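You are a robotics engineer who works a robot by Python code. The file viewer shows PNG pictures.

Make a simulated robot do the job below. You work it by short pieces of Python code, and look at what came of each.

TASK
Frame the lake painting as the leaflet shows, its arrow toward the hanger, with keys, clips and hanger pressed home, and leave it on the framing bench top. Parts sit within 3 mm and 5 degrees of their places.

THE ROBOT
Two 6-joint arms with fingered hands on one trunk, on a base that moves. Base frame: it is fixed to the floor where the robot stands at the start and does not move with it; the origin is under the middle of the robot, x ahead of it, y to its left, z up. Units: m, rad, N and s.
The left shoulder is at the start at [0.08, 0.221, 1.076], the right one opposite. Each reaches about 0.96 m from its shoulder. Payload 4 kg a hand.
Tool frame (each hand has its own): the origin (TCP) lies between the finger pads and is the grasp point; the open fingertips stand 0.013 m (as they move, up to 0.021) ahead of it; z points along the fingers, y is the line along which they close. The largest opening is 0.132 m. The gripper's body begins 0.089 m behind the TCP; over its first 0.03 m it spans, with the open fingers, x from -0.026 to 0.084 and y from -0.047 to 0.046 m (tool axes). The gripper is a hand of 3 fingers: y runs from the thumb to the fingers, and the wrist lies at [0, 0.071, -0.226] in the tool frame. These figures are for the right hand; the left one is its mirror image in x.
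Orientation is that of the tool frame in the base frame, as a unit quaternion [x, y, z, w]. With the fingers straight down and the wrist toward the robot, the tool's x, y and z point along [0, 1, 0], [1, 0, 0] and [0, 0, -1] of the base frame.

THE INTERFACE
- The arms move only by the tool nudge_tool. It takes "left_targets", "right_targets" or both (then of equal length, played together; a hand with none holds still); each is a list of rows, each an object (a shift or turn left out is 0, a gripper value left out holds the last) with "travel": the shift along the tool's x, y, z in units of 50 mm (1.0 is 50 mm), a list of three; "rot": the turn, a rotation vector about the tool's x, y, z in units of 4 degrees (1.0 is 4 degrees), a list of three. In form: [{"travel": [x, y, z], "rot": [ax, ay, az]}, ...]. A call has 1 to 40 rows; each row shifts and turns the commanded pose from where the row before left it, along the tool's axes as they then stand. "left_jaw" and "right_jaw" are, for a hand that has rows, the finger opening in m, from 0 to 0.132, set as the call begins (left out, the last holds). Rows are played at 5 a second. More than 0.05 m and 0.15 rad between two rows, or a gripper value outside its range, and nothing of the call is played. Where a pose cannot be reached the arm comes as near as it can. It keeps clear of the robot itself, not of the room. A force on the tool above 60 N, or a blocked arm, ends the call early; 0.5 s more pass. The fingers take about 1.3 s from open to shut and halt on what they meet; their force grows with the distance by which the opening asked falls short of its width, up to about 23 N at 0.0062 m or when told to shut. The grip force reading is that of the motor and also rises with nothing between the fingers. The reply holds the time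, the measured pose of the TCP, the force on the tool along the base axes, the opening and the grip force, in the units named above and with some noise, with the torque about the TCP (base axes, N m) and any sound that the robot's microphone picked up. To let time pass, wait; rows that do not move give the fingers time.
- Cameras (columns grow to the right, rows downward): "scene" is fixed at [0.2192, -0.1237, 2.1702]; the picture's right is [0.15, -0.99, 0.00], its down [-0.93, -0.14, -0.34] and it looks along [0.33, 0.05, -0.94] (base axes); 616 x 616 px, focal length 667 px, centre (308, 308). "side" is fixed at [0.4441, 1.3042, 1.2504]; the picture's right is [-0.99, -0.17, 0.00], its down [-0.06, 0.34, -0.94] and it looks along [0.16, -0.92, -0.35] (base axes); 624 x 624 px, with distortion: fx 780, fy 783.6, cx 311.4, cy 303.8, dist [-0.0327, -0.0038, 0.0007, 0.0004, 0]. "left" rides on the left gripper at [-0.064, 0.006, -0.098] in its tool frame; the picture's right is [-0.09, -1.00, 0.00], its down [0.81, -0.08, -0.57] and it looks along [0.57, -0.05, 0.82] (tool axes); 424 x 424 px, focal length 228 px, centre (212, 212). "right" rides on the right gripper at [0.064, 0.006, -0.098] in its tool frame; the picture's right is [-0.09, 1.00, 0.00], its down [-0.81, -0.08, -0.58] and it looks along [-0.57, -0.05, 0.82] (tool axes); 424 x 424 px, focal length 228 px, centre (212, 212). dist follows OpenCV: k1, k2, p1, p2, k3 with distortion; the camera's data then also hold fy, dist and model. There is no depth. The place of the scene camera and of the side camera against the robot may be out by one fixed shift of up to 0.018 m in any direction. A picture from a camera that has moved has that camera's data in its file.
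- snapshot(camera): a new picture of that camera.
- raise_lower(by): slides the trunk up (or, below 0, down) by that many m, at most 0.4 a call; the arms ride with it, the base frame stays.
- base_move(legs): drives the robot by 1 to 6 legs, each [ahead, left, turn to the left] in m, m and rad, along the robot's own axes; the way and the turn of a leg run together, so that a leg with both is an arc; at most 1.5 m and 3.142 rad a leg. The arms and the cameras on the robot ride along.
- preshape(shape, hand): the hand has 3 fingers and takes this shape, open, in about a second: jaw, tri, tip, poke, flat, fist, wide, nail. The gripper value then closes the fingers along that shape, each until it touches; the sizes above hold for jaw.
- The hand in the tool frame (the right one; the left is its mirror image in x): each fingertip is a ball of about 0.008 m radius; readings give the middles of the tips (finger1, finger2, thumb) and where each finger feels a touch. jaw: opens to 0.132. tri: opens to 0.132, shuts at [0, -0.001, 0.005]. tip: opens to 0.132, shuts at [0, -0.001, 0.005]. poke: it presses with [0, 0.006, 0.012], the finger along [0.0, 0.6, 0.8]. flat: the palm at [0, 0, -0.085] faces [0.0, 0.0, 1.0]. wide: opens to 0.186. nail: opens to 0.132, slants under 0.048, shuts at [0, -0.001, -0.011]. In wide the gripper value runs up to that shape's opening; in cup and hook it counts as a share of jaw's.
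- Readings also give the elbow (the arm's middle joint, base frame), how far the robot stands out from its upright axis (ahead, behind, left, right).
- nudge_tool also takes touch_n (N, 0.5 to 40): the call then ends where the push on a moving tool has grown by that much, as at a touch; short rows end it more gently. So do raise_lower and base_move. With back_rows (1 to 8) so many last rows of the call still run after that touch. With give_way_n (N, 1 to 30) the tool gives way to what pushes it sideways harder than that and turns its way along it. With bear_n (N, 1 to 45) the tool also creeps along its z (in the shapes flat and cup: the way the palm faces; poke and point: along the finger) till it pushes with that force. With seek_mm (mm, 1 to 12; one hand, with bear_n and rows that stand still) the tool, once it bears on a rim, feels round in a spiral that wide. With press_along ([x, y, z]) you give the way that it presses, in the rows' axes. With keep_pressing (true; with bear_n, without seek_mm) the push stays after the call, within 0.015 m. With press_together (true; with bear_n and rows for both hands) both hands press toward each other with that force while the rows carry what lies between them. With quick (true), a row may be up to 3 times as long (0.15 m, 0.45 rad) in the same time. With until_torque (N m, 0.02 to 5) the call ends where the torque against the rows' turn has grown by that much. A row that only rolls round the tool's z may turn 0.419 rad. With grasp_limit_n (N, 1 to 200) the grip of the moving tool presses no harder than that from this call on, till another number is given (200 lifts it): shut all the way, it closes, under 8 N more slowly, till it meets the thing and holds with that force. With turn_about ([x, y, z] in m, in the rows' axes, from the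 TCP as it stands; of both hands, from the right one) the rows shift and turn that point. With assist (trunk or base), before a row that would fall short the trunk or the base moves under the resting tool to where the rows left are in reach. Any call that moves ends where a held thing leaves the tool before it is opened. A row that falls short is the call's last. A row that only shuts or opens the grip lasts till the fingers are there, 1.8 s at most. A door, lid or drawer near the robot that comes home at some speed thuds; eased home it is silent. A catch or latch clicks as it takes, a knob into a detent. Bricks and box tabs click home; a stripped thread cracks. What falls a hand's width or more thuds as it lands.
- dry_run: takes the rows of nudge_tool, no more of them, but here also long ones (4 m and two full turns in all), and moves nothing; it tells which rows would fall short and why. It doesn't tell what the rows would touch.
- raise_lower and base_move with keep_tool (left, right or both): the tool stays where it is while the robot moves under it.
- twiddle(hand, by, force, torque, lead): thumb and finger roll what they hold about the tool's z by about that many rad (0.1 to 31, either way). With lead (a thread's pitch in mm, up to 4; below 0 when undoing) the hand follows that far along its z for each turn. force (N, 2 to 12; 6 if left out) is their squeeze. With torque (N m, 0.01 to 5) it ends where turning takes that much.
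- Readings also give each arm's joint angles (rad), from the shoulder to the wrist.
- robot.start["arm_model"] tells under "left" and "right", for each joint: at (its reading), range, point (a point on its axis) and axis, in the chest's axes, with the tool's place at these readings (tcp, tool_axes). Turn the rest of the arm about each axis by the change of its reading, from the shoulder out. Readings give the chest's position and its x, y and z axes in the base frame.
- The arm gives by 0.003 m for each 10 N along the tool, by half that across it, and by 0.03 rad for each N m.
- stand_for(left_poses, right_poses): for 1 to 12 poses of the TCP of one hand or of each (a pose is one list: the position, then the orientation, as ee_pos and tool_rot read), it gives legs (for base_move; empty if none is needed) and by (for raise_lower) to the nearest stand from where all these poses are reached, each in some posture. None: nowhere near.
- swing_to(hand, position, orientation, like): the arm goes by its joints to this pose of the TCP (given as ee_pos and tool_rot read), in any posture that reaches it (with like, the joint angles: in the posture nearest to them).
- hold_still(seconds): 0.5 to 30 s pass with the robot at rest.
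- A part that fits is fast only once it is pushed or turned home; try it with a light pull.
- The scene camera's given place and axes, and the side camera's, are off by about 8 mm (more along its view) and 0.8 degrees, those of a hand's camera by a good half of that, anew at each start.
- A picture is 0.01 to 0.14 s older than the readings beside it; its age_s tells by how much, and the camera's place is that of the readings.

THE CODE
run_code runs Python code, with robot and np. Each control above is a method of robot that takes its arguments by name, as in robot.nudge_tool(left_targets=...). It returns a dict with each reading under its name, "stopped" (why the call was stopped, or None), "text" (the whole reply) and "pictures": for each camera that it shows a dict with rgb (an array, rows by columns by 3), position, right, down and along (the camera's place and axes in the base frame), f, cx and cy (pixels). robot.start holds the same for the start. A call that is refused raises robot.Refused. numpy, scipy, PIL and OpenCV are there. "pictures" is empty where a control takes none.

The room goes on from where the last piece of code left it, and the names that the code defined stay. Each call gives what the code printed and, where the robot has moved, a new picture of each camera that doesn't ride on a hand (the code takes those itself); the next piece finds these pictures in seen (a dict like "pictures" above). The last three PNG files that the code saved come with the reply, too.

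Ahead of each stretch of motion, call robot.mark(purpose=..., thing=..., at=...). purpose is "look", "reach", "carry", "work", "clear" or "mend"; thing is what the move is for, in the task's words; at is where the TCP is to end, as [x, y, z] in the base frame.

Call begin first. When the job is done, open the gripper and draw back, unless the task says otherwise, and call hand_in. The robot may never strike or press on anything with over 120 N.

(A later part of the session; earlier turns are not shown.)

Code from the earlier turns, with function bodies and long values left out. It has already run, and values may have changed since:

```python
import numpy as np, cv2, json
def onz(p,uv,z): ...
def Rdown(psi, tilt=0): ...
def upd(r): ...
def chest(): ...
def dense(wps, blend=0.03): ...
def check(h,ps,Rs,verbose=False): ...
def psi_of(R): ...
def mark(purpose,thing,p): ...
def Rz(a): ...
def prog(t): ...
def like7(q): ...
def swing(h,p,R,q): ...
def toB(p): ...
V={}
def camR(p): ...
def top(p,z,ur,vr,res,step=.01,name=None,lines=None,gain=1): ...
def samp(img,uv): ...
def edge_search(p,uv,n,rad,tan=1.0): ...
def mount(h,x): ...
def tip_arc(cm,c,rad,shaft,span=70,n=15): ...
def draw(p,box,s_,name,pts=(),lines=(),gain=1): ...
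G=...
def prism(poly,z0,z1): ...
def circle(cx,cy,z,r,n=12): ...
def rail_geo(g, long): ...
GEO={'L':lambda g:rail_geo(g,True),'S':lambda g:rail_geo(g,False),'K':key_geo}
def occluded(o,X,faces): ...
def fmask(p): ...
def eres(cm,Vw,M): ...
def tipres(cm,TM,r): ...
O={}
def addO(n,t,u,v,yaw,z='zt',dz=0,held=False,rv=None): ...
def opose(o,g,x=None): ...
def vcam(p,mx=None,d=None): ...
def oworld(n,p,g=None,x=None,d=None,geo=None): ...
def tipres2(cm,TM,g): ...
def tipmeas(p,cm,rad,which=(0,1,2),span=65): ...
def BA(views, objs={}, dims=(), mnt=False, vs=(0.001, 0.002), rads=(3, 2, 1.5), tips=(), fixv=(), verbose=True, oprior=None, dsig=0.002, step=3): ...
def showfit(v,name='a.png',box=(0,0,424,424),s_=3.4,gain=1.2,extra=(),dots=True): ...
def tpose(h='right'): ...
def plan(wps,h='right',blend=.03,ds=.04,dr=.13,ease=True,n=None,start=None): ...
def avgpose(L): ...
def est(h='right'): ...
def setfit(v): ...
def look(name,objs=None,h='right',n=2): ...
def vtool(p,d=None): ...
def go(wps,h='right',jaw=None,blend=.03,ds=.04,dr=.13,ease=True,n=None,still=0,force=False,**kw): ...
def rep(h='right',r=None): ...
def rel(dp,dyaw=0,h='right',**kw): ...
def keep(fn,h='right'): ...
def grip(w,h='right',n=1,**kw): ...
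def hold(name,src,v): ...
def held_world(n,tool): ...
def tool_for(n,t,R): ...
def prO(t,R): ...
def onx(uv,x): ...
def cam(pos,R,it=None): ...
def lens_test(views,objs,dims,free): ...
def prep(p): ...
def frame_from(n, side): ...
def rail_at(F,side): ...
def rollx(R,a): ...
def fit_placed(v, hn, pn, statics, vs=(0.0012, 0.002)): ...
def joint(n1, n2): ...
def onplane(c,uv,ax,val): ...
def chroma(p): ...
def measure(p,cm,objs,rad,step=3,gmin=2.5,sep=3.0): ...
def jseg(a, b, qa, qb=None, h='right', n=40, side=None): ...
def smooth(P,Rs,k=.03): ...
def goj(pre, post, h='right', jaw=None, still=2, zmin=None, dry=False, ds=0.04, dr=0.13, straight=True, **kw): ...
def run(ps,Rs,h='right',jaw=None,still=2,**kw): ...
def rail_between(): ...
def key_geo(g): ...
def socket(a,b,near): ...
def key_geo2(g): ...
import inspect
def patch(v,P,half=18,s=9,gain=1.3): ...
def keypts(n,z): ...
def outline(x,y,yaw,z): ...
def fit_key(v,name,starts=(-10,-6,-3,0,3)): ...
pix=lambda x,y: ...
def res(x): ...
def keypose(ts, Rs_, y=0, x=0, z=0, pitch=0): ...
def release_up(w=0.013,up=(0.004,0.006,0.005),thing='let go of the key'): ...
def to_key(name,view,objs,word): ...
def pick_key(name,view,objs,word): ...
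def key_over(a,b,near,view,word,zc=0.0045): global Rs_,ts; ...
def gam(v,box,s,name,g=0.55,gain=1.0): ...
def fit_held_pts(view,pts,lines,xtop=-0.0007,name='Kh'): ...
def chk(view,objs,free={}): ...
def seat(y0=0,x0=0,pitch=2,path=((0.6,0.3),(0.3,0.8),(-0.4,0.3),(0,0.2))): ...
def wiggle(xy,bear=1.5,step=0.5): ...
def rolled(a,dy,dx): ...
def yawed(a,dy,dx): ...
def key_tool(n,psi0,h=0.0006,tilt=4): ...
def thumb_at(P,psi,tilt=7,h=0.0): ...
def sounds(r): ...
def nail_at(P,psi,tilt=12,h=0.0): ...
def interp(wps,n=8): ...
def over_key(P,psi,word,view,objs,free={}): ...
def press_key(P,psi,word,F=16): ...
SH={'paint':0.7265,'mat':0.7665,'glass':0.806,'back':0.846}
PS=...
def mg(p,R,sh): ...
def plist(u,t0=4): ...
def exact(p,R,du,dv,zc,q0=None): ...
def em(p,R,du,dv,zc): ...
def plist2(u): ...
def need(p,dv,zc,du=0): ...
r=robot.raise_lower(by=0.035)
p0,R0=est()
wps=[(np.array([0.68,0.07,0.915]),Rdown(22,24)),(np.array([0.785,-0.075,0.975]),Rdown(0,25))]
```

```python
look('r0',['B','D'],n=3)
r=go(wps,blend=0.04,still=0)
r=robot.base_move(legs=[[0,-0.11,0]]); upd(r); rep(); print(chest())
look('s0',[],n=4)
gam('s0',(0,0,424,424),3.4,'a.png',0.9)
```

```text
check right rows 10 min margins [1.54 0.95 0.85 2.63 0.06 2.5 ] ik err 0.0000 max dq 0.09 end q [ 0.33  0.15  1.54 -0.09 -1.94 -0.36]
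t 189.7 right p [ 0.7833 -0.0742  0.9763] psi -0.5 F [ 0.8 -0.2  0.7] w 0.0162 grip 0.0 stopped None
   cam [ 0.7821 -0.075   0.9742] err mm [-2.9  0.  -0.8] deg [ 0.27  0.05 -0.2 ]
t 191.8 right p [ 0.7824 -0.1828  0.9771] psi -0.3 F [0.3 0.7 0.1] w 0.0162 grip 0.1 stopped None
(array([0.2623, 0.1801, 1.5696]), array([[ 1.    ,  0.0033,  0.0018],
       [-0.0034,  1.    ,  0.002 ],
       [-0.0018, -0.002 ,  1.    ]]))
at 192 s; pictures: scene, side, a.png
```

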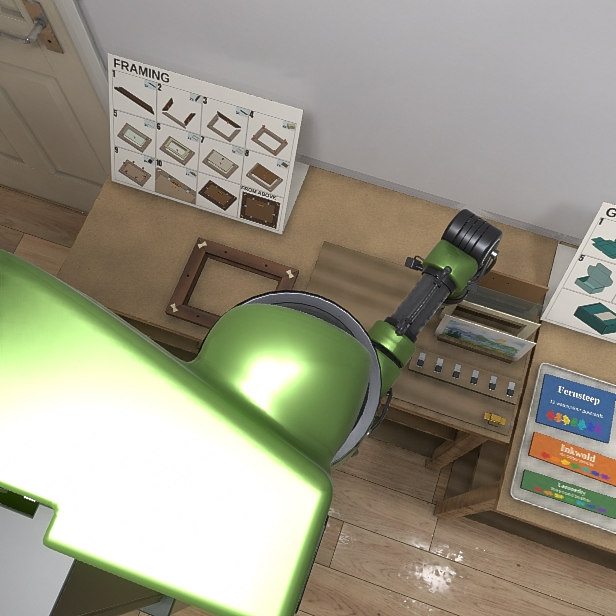

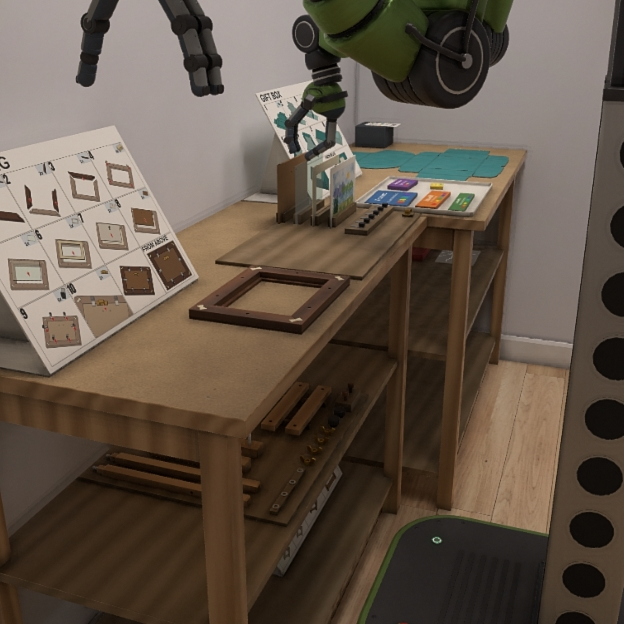

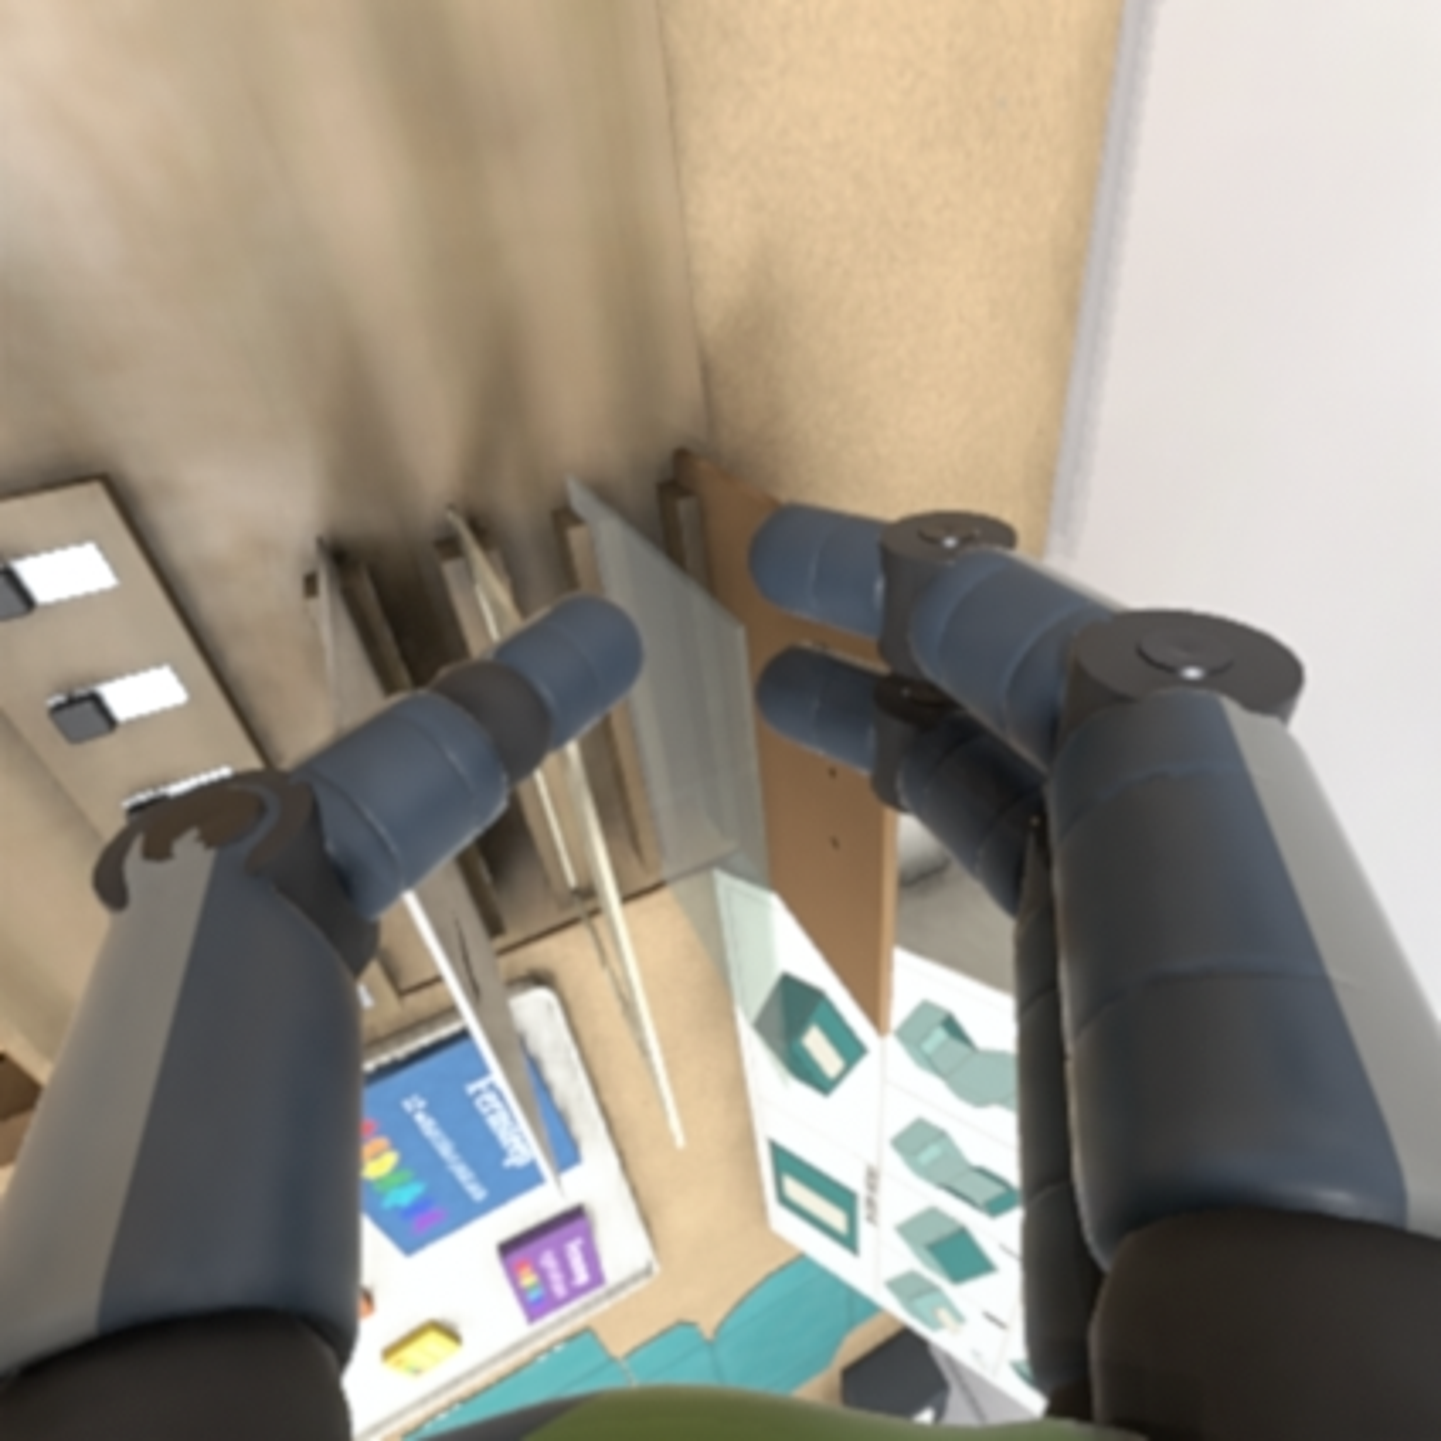

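```python
g=GEO['K2'](G); print(type(g),len(g)); 
for part in g: print(type(part), len(part), part[0] if len(part) else None)
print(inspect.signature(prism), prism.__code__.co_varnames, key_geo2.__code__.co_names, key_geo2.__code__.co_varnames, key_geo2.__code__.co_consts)
c=vcam(V['s0'])
px=lambda x,y:np.array([x,y])/3.4-0.5
for nm,q,z in [('gl TL',px(744,627),0.937),('gl BL',px(570,479),G['zt']),('gl TR',px(787,1085),0.937),('mat TR',px(682,1147),0.937),('mat BL',px(450,508),G['zt']),('pt TR',px(562,1196),0.937),('pt BL',px(320,538),G['zt']),('bk TR',px(886,1038),0.937),('bk BL',px(682,450),G['zt'])]:
    print(nm,np.round(onz(c,q,z)*1000,1))
gam('s0',(90,120,290,360),5,'a.png',0.9)
```

```text
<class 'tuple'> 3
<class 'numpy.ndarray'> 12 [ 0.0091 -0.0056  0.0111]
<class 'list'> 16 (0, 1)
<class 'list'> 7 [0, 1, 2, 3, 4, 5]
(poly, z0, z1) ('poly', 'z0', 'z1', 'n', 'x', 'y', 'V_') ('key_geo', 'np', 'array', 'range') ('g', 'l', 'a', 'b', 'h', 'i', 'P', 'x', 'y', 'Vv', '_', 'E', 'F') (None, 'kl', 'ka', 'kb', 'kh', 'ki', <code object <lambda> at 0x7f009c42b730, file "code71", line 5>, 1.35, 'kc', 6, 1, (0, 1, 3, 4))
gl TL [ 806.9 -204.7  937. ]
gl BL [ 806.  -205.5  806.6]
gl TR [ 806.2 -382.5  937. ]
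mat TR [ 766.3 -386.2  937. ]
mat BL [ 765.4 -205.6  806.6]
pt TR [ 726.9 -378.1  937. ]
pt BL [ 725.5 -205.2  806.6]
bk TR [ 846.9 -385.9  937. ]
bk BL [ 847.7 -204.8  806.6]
at 192 s; pictures: a.png
```

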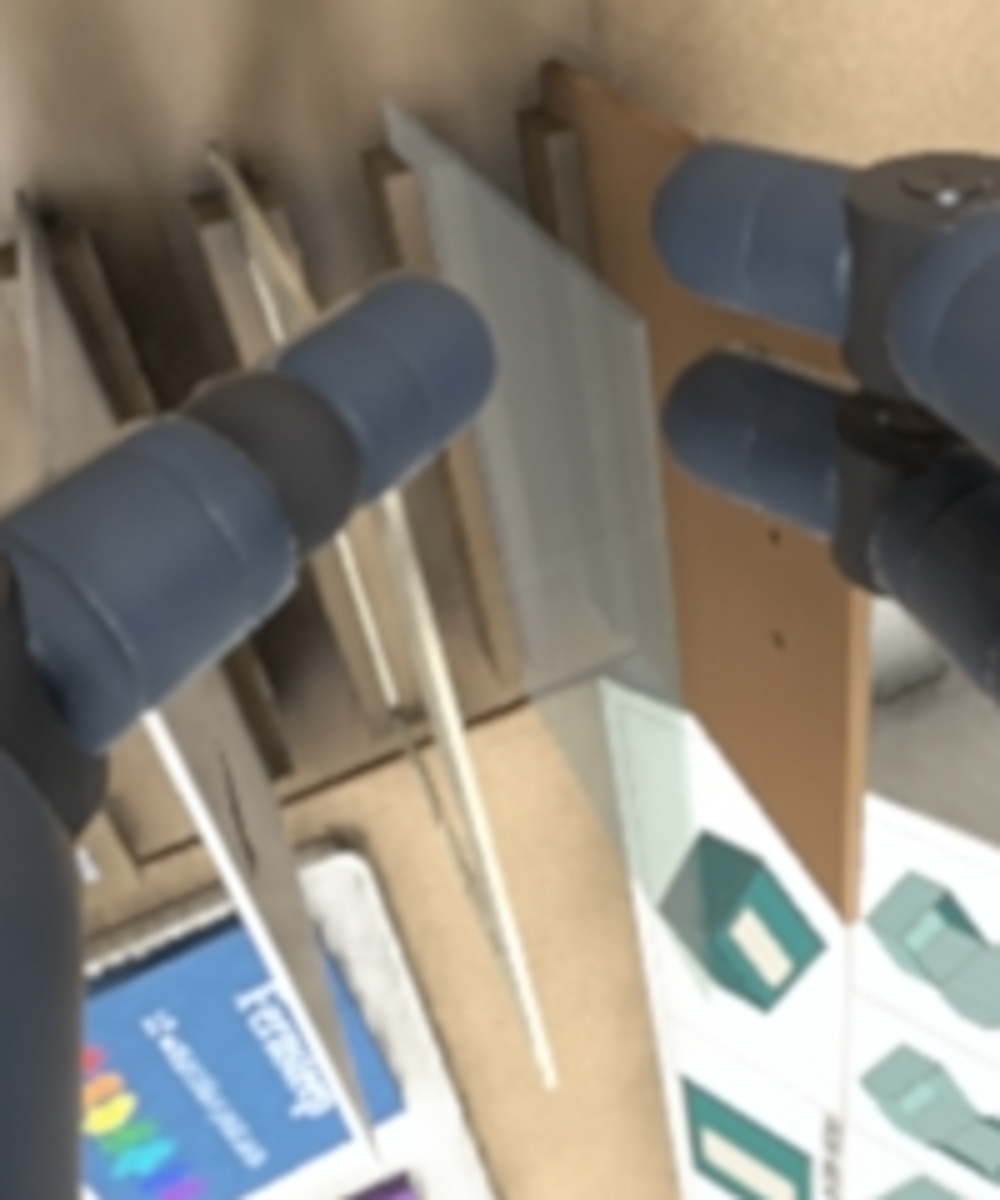

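```python
G.update(Lg=0.1805,Hg=0.1303,tg=0.002,tm=0.0018,tp=0.0015,tb=0.003)
def sheet_geo(tk):
    def f(g):
        l,h,t=g['Lg']/2,g['Hg'],g[tk]/2
        Vv=np.array([[l,-t,0],[-l,-t,0],[-l,t,0],[l,t,0],[l,-t,h],[-l,-t,h],[-l,t,h],[l,t,h]])
        E=[(0,1),(1,2),(2,3),(3,0),(4,5),(5,6),(6,7),(7,4),(0,4),(1,5),(2,6),(3,7)]
        F=[[0,1,2,3],[4,5,6,7],[0,1,5,4],[1,2,6,5],[2,3,7,6],[3,0,4,7]]
        return Vv,E,F
    return f
for k,tk in [('Pg','tg'),('Pm','tm'),('Pp','tp'),('Pb','tb')]: GEO[k]=sheet_geo(tk)
for n,k,u in [('gl','Pg',0.8063),('mt','Pm',0.766),('pt','Pp',0.726),('bk','Pb',0.847)]:
    O[n]={'t':k,'x':np.array([u,-0.2955,0.937,0,0,0]),'z':None,'held':False,'R0':Rdown(0,0)}
ph=np.array([0.8063,-0.2955,0.958])
mark('reach','glass',[0.8063,-0.2955,0.9345])
wps=[(np.array([0.80,-0.275,0.968]),Rdown(0,10)),(ph,Rdown(0,2))]
r=go(wps,blend=0.02,still=2)
look('s1',['gl','mt','pt','bk'],n=4)
V['s0']['objs']=['gl','mt','pt','bk']
BA(['s0','s1'],{},vs=(0.001,0.002),step=2,rads=(3,2,1.5))
showfit('s1','a.png'); showfit('s0','b.png')
```

```text
check right rows 5 min margins [ 1.42  1.3   0.63  2.57 -0.    2.51] ik err 0.0000 max dq 0.25 end q [ 0.44  0.67  0.66 -0.29 -1.94 -0.47]
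Traceback (most recent call last):
  File "code137", line 16, in <module>
    r=go(wps,blend=0.02,still=2)
  File "code30", line 24, in go
    if (m<0.0 or e>.002) and not force: raise RuntimeError('path not in reach')
                                        ^^^^^^^^^^^^^^^^^^^^^^^^^^^^^^^^^^^^^^^
RuntimeError: path not in reach
at 192 s; pictures: none, as the robot has not moved
```

```python
wps=[(np.array([0.80,-0.275,0.965]),Rdown(0,14)),(ph,Rdown(0,3))]
r=go(wps,blend=0.015,still=2)
look('s1',['gl','mt','pt','bk'],n=4)
V['s0']['objs']=['gl','mt','pt','bk']
BA(['s0','s1'],{},vs=(0.001,0.002),step=2,rads=(3,2,1.5))
showfit('s1','a.png'); showfit('s0','b.png')
```

```text
check right rows 6 min margins [1.42 1.3  0.67 2.58 0.03 2.51] ik err 0.0000 max dq 0.21 end q [ 0.45  0.65  0.71 -0.28 -1.94 -0.47]
t 194.2 right p [ 0.808  -0.2967  0.9564] psi -0.2 F [-0.  -0.1 -0.1] w 0.0162 grip 0.0 stopped None
   cam [ 0.8069 -0.2964  0.955 ] err mm [ 0.6 -0.9 -3. ] deg [ 0.02  0.02 -0.09]
s0 d [ 0.16  1.09 -0.33] [ 0.04 -0.05 -0.22] {'gl': (48, 0.21), 'mt': (59, 0.6), 'pt': (55, 0.44), 'bk': (44, 0.34)}
s1 d [ 0.21 -0.79 -2.05] [-0.15  0.17 -0.33] {'gl': (229, 0.16), 'mt': (213, 0.22), 'pt': (41, 0.3), 'bk': (145, 0.2)}
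at 194 s; pictures: scene, side, a.png, b.png
```

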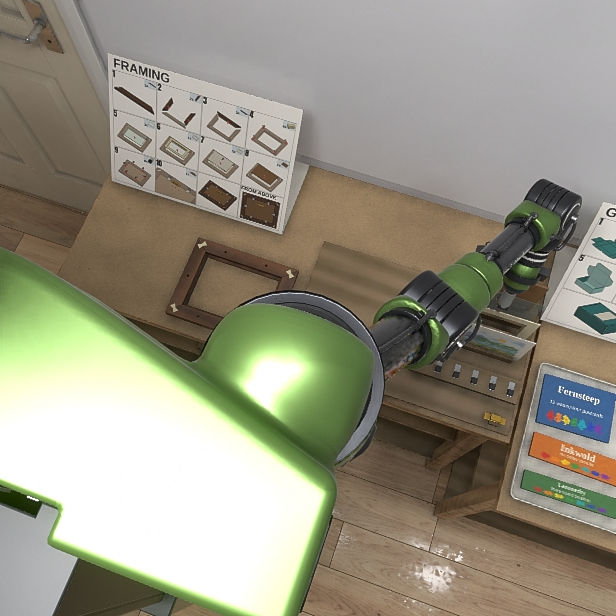

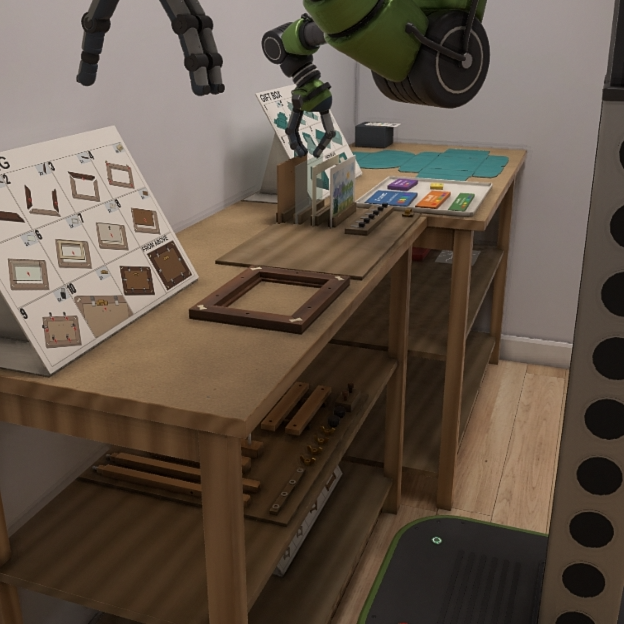

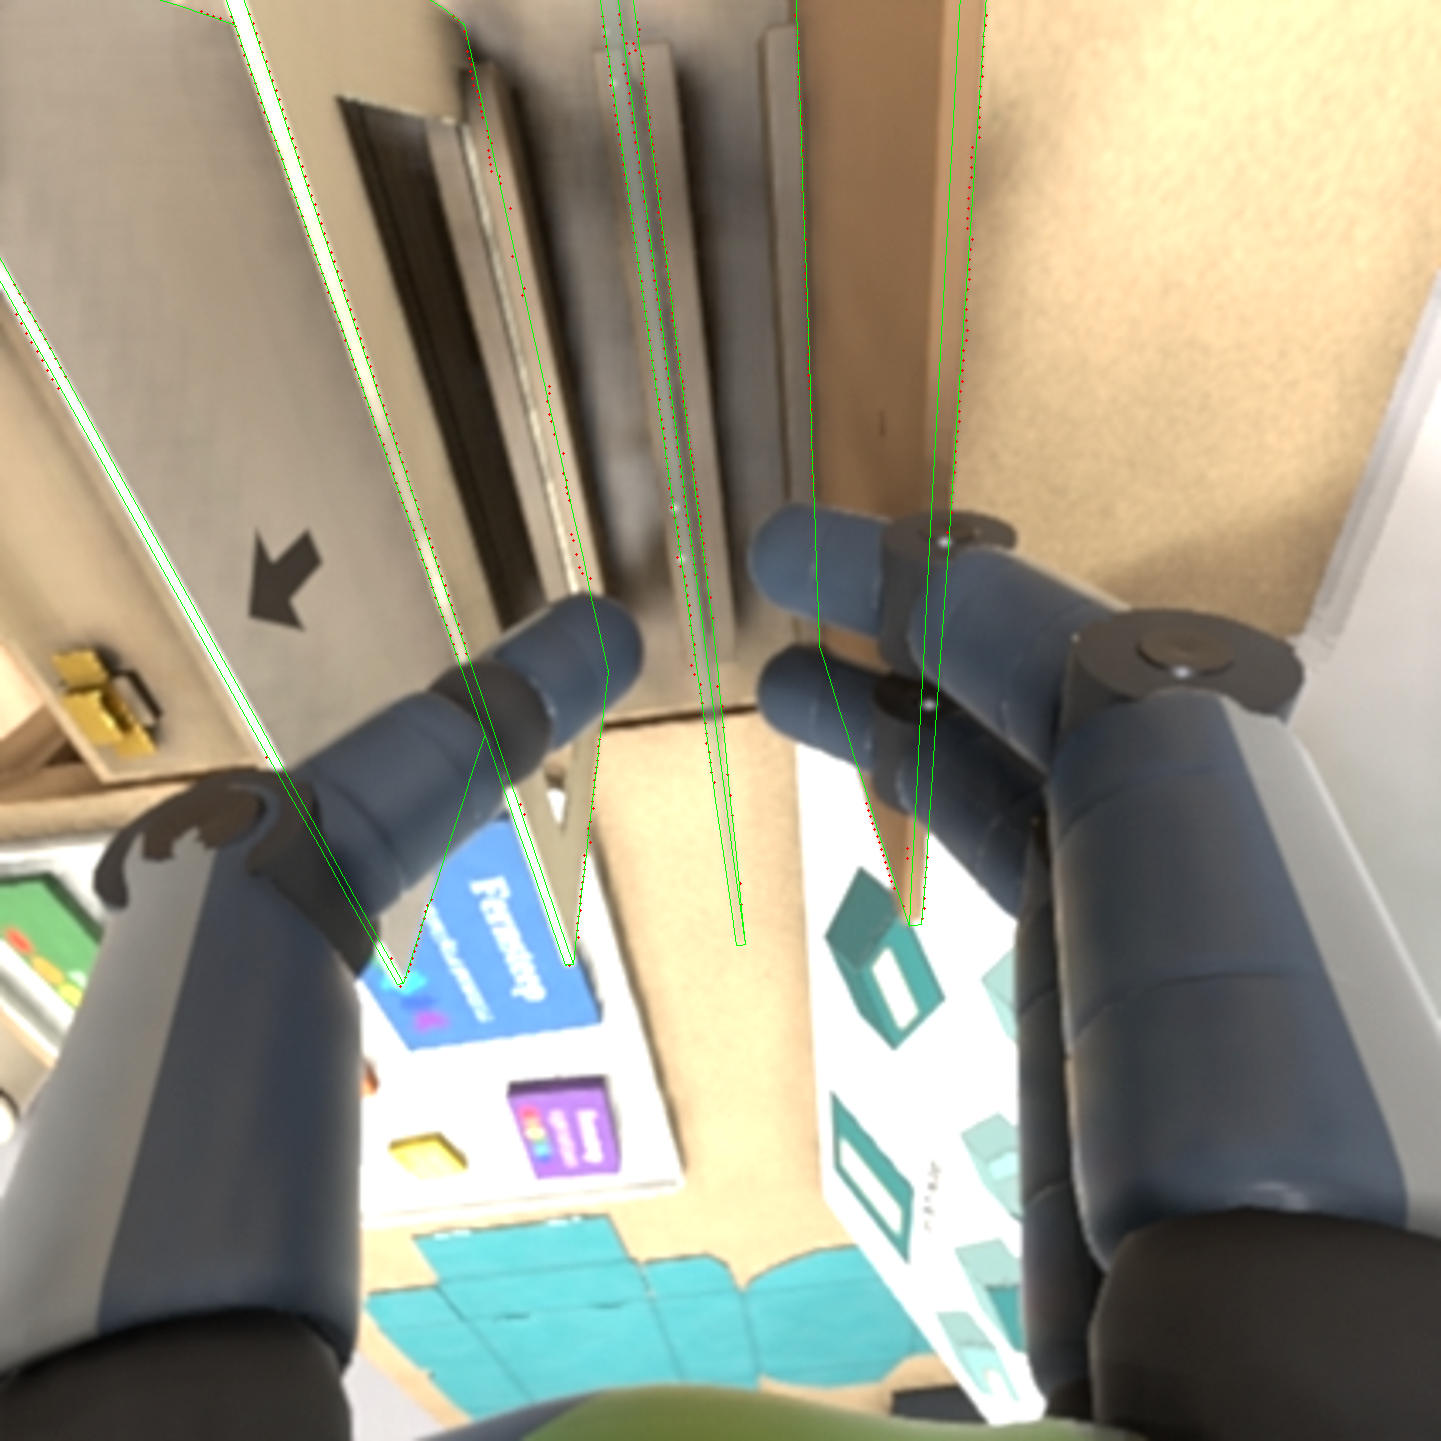

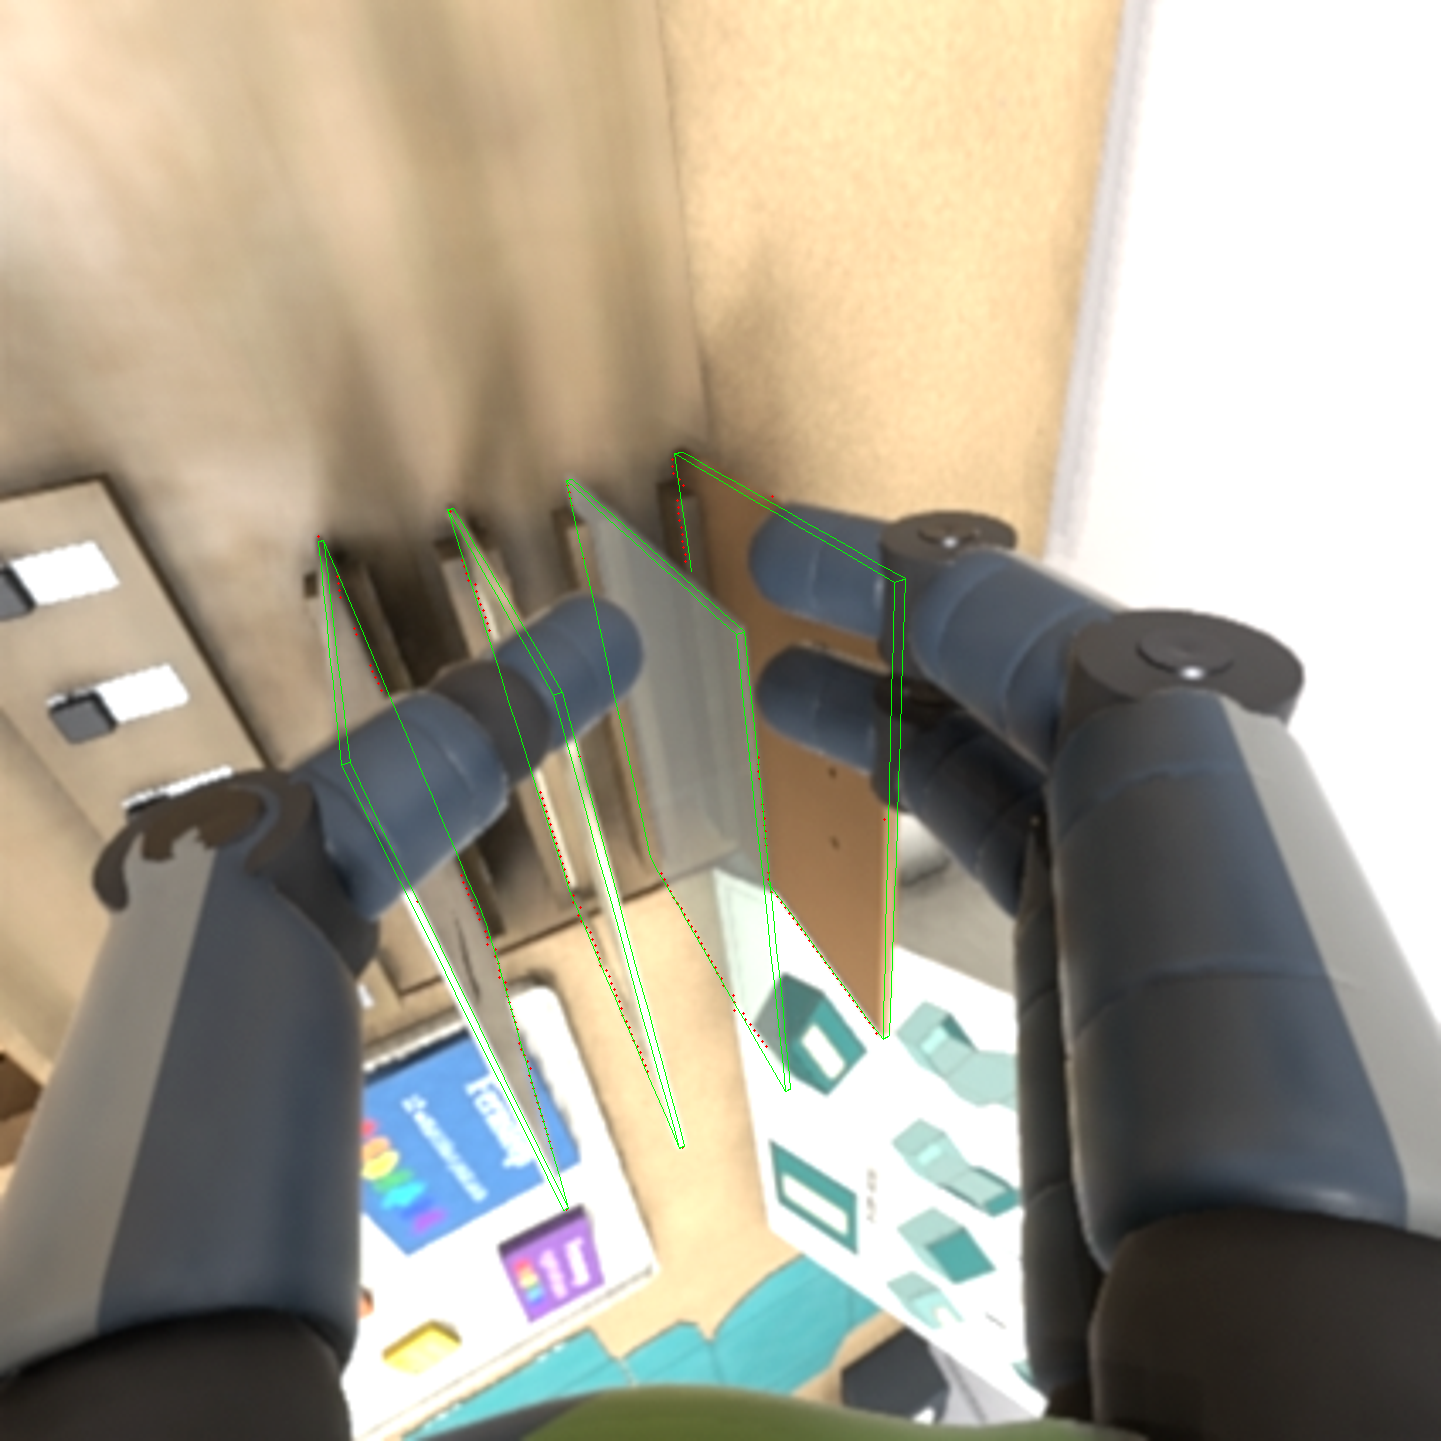

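```python
G.update(tb=0.0044,tm=0.0022,tp=0.002,tg=0.0025); O['bk']['x'][0]=0.8463
for it in range(2):
    BA(['s0','s1'],{n:(0,1) for n in ['gl','mt','pt','bk']},dims=('Lg','tb','tm','tp','tg'),vs=(0.001,0.002),step=2,rads=(2,1.5))
print({k:round(G[k]*1000,2) for k in ('Lg','Hg','tb','tm','tp','tg')})
setfit('s1'); print(est()[0])
showfit('s1','a.png')
```

```text
{'Lg': '185.25+-0.69', 'tb': '4.82+-0.06', 'tm': '2.07+-0.04', 'tp': '2.00+-0.06', 'tg': '1.93+-0.05'}
gl [ 806.82 -298.14  937.  ] [0. 0. 0.] +- [0.71 0.95]
mt [ 765.28 -297.69  937.  ] [0. 0. 0.] +- [0.71 0.91]
pt [ 723.59 -299.17  937.  ] [0. 0. 0.] +- [0.73 0.87]
bk [ 848.25 -297.59  937.  ] [0. 0. 0.] +- [0.74 0.85]
s0 d [-0.98  2.16  3.19] [-0.07 -0.13 -0.31] {'gl': (57, 0.21), 'mt': (57, 0.57), 'pt': (67, 0.5), 'bk': (108, 0.11)}
s1 d [ 1.   -2.05  1.84] [-0.07  0.36 -0.39] {'gl': (245, 0.13), 'mt': (211, 0.08), 'pt': (111, 0.11), 'bk': (198, 0.25)}
{'Lg': '186.11+-0.67', 'tb': '4.85+-0.06', 'tm': '2.08+-0.04', 'tp': '2.00+-0.06', 'tg': '1.93+-0.05'}
gl [ 806.92 -298.64  937.  ] [0. 0. 0.] +- [0.71 0.94]
mt [ 765.17 -298.35  937.  ] [0. 0. 0.] +- [0.71 0.9 ]
pt [ 723.27 -299.89  937.  ] [0. 0. 0.] +- [0.73 0.86]
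bk [ 848.56 -298.19  937.  ] [0. 0. 0.] +- [0.74 0.84]
s0 d [-1.11  2.34  3.76] [-0.09 -0.15 -0.32] {'gl': (61, 0.25), 'mt': (56, 0.58), 'pt': (65, 0.53), 'bk': (108, 0.11)}
s1 d [ 1.13 -2.32  2.43] [-0.06  0.36 -0.39] {'gl': (242, 0.13), 'mt': (218, 0.08), 'pt': (107, 0.08), 'bk': (197, 0.23)}
{'Lg': np.float64(186.11), 'Hg': 130.3, 'tb': np.float64(4.85), 'tm': np.float64(2.08), 'tp': np.float64(2.0), 'tg': np.float64(1.93)}
[ 0.8078 -0.2982  0.9594]
at 194 s; pictures: a.png
```

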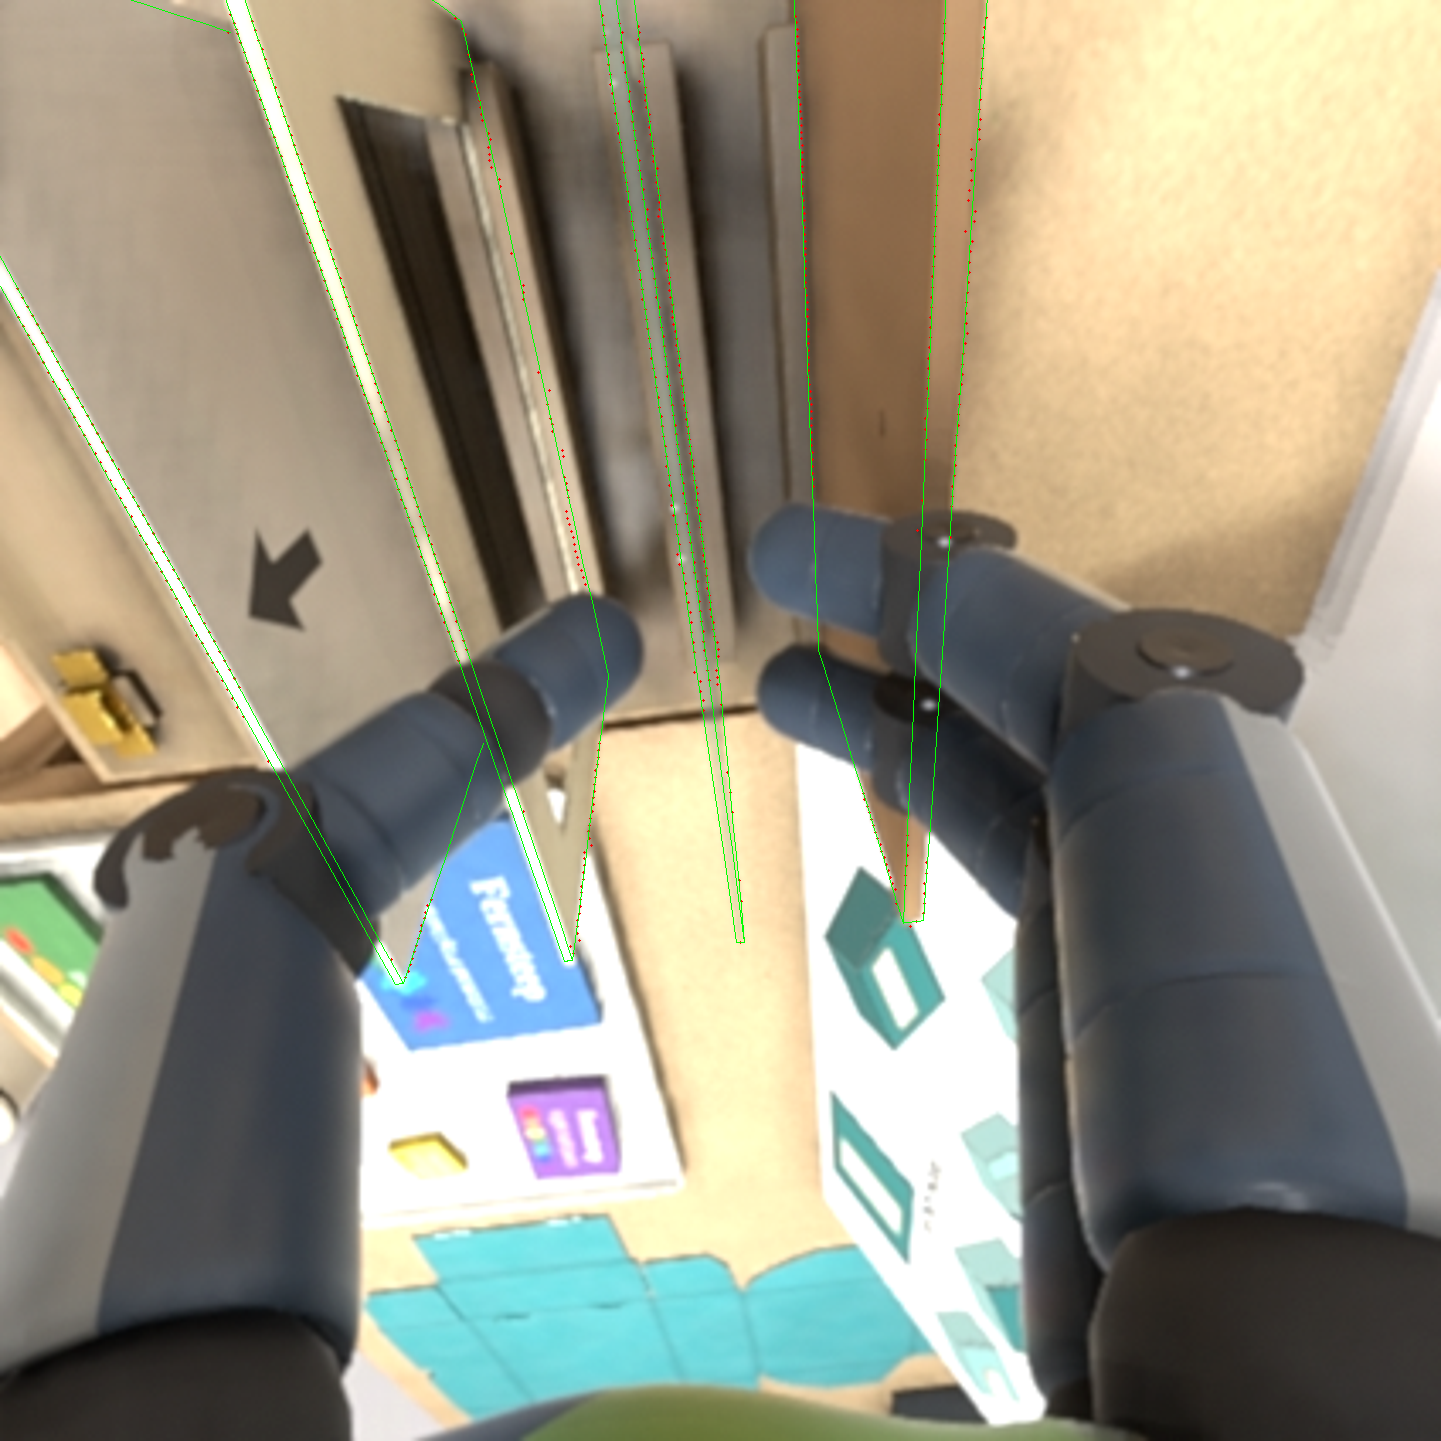

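```python
G.update(Lg=0.181,tb=0.0047,tm=0.002,tp=0.002,tg=0.002)
for n,u in [('gl',0.8063),('mt',0.766),('pt',0.7255),('bk',0.8467)]: O[n]['x'][:3]=[u,-0.2958,0.937]
for v in ('s0','s1'): V[v]['d']=V[v]['d']*0
for it in range(2):
    BA(['s0','s1'],{n:(0,1) for n in ['gl','mt','pt','bk']},vs=(0.001,0.002),step=2,rads=(2,1.5),verbose=(it==1))
setfit('s1'); print(est()[0])
def sheet_tool(n,depth=0.0075,tilt=0):
    return O[n]['x'][:3]+np.array([0,0,0.0045-depth]),Rdown(0,tilt)
pk,Rk=sheet_tool('gl',tilt=1)
print(pk)
```

```text
gl [ 806.06 -292.73  937.  ] [0. 0. 0.] +- [0.71 1.15]
mt [ 766.8  -290.75  937.  ] [0. 0. 0.] +- [0.71 0.89]
pt [ 725.33 -294.89  937.  ] [0. 0. 0.] +- [0.71 0.77]
bk [ 847.23 -295.76  937.  ] [0. 0. 0.] +- [0.71 0.81]
s0 d [-0.23  0.16  0.26] [-0.06 -0.18 -0.16] {'gl': (55, 0.33), 'mt': (60, 0.32), 'pt': (79, 0.55), 'bk': (106, 0.11)}
s1 d [ 0.24 -0.19  1.11] [-0.08  0.38 -0.35] {'gl': (244, 0.16), 'mt': (128, 0.09), 'pt': (69, 0.12), 'bk': (200, 0.3)}
[ 0.8069 -0.2961  0.958 ]
[ 0.8061 -0.2927  0.934 ]
at 194 s; pictures: none, as the robot has not moved
```

```python
for n in ['gl','mt','pt','bk']: O[n]['x'][1]=-0.2955
BA(['s1'],{},vs=(0.001,0.002),step=2,rads=(2,1.5)); setfit('s1')
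pk,Rk=sheet_tool('gl',tilt=0.5)
mark('reach','glass',pk)
r=go([(pk,Rk)],ds=0.008,still=1)
grip(0,n=3,grasp_limit_n=14)
look('s2',['gl','mt','pt','bk'],n=4)
BA(['s2'],{},vs=(0.001,0.002),step=2,rads=(2,1.5)); setfit('s2'); print(est()[0])
showfit('s2','a.png')
```

```text
s1 d [ 0.28 -0.84  1.12] [-0.09  0.38 -0.31] {'gl': (250, 0.17), 'mt': (138, 0.12), 'pt': (66, 0.11), 'bk': (197, 0.35)}
check right rows 5 min margins [1.42 1.36 0.31 2.58 0.06 2.54] ik err 0.0000 max dq 0.09 end q [ 0.44  0.8   0.34 -0.28 -1.78 -0.41]
t 196.0 right p [ 0.8073 -0.2953  0.9331] psi 0.3 F [-0.6 -0.   0.4] w 0.0162 grip 0.0 stopped None
   cam [ 0.8048 -0.2951  0.9328] err mm [-1.2  0.4 -1.2] deg [ 0.36 -0.35  0.32]
t 197.6 right p [ 0.8071 -0.2957  0.9335] psi 0.3 F [ 0.1 -0.1  0.3] w 0.0003 grip 13.5 stopped None
    {'right_touch': [[0.0121, 0.0003, 0.005], [-0.0119, 0.0002, 0.0051], [0.0007, -0.0004, 0.0029]]}
   tips [[0.0111, 0.0061, 0.0053], [-0.0122, 0.0059, 0.0047], [0.0002, -0.0082, 0.0027]]
s2 d [ 0.75 -0.95 -0.43] [ 0.01  0.73 -0.11] {'gl': (129, 0.22), 'mt': (126, 0.49), 'pt': (61, 0.15), 'bk': (182, 0.18)}
[ 0.8064 -0.2964  0.933 ]
at 198 s; pictures: scene, side, a.png
```

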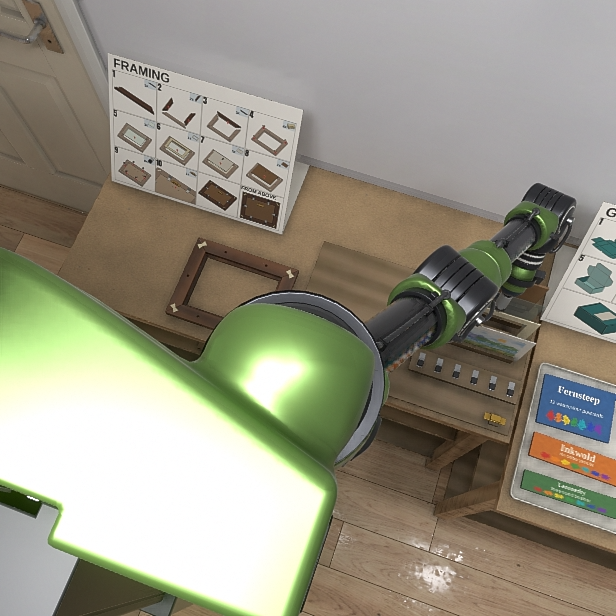

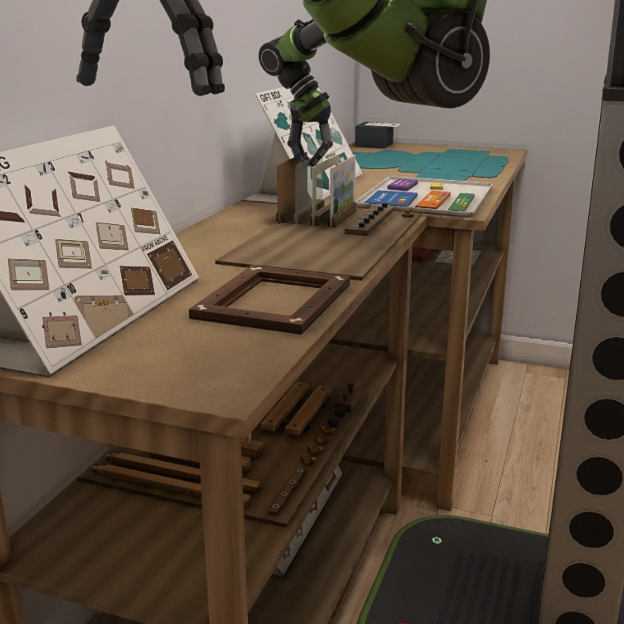

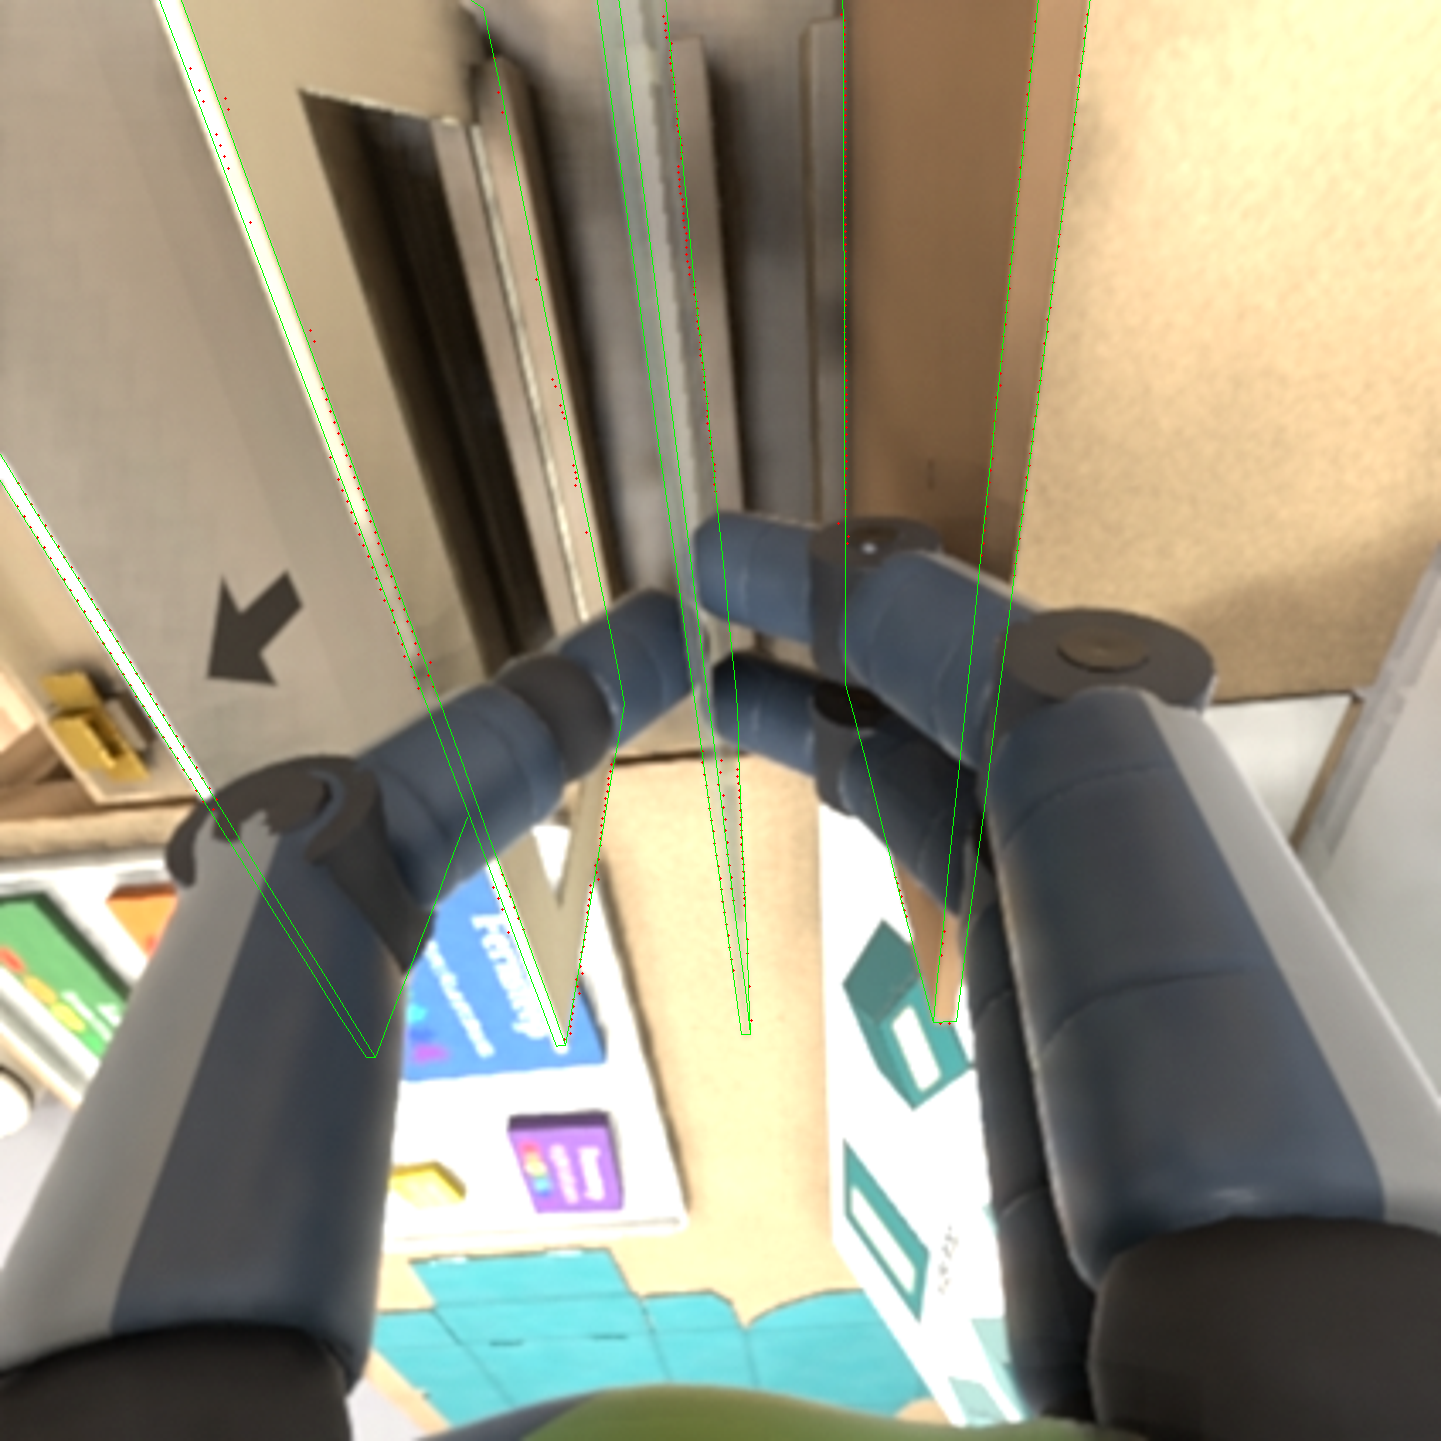

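```python
hold('Sh','gl','s2'); print(np.round(O['Sh']['x'][:3]*1000,2),np.round(O['Sh']['R0'],4))
def frame_geo(g):
    Vs=[];E=[];F=[];n=0
    for t,(x,y,yaw) in [('L',(g['Ls']/2,0,90)),('S',(0,-g['Ll']/2,0)),('S',(0,g['Ll']/2,180)),('L',(-g['Ls']/2,0,-90))]:
        v,e,f=GEO[t](g)
        Vs.append(v@Rz(yaw).T+np.array([x,y,0])); E+=[tuple(int(i)+n for i in a) for a in e]; F+=[[int(i)+n for i in a] for a in f]; n+=len(v)
    return np.vstack(Vs),E,F
GEO['F']=frame_geo
O['F']={'t':'F','x':np.array([0.6732,0.2308,0,0,0,0.0]),'z':'zb','held':False,'R0':np.eye(3)}
V['r0']['objs']=['F']
BA(['r0'],{'F':(0,1,5)},vs=(0.001,0.002),step=2,rads=(4,3,2,1.5))
showfit('r0','a.png')
p0,R0=est()
def carry_wps(u,p0,vput=0.231):
    return [(np.array([u-0.0005,p0[1],0.9615]),Rdown(0,2.5)),(np.array([u-0.009,-0.25,0.964]),Rdown(0,15)),(np.array([u-0.013,-0.20,0.964]),Rdown(0,20)),(np.array([u-0.020,-0.10,0.964]),Rdown(0,25)),(np.array([0.70,0.15,0.957]),Rdown(0,30)),(np.array([0.685,vput,0.950]),Rdown(0,30))]
wps=carry_wps(0.8063,p0)
print(check('right',*interp([est()]+wps,5)))
```

```text
[ 0.87 -0.38 -3.98] [[ 1.     -0.0018 -0.0043]
 [ 0.0018  1.     -0.0004]
 [ 0.0043  0.0004  1.    ]]
F [675.26 231.2    0.  ] [0. 0. 0.] +- [1.01 1.01 2.18]
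r0 d [-0.02 -0.    0.82] [-0.14 -0.01  0.  ] {'F': (514, 0.16)}
check right rows 29 min margins [1.11 1.09 0.38 2.57 0.01 2.23] ik err 0.0000 max dq 0.15 end q [-0.76  0.05  1.58  0.12 -1.76  0.77]
(np.float64(0.009305664729311713), np.float64(8.430516853914076e-06))
at 198 s; pictures: a.png
```

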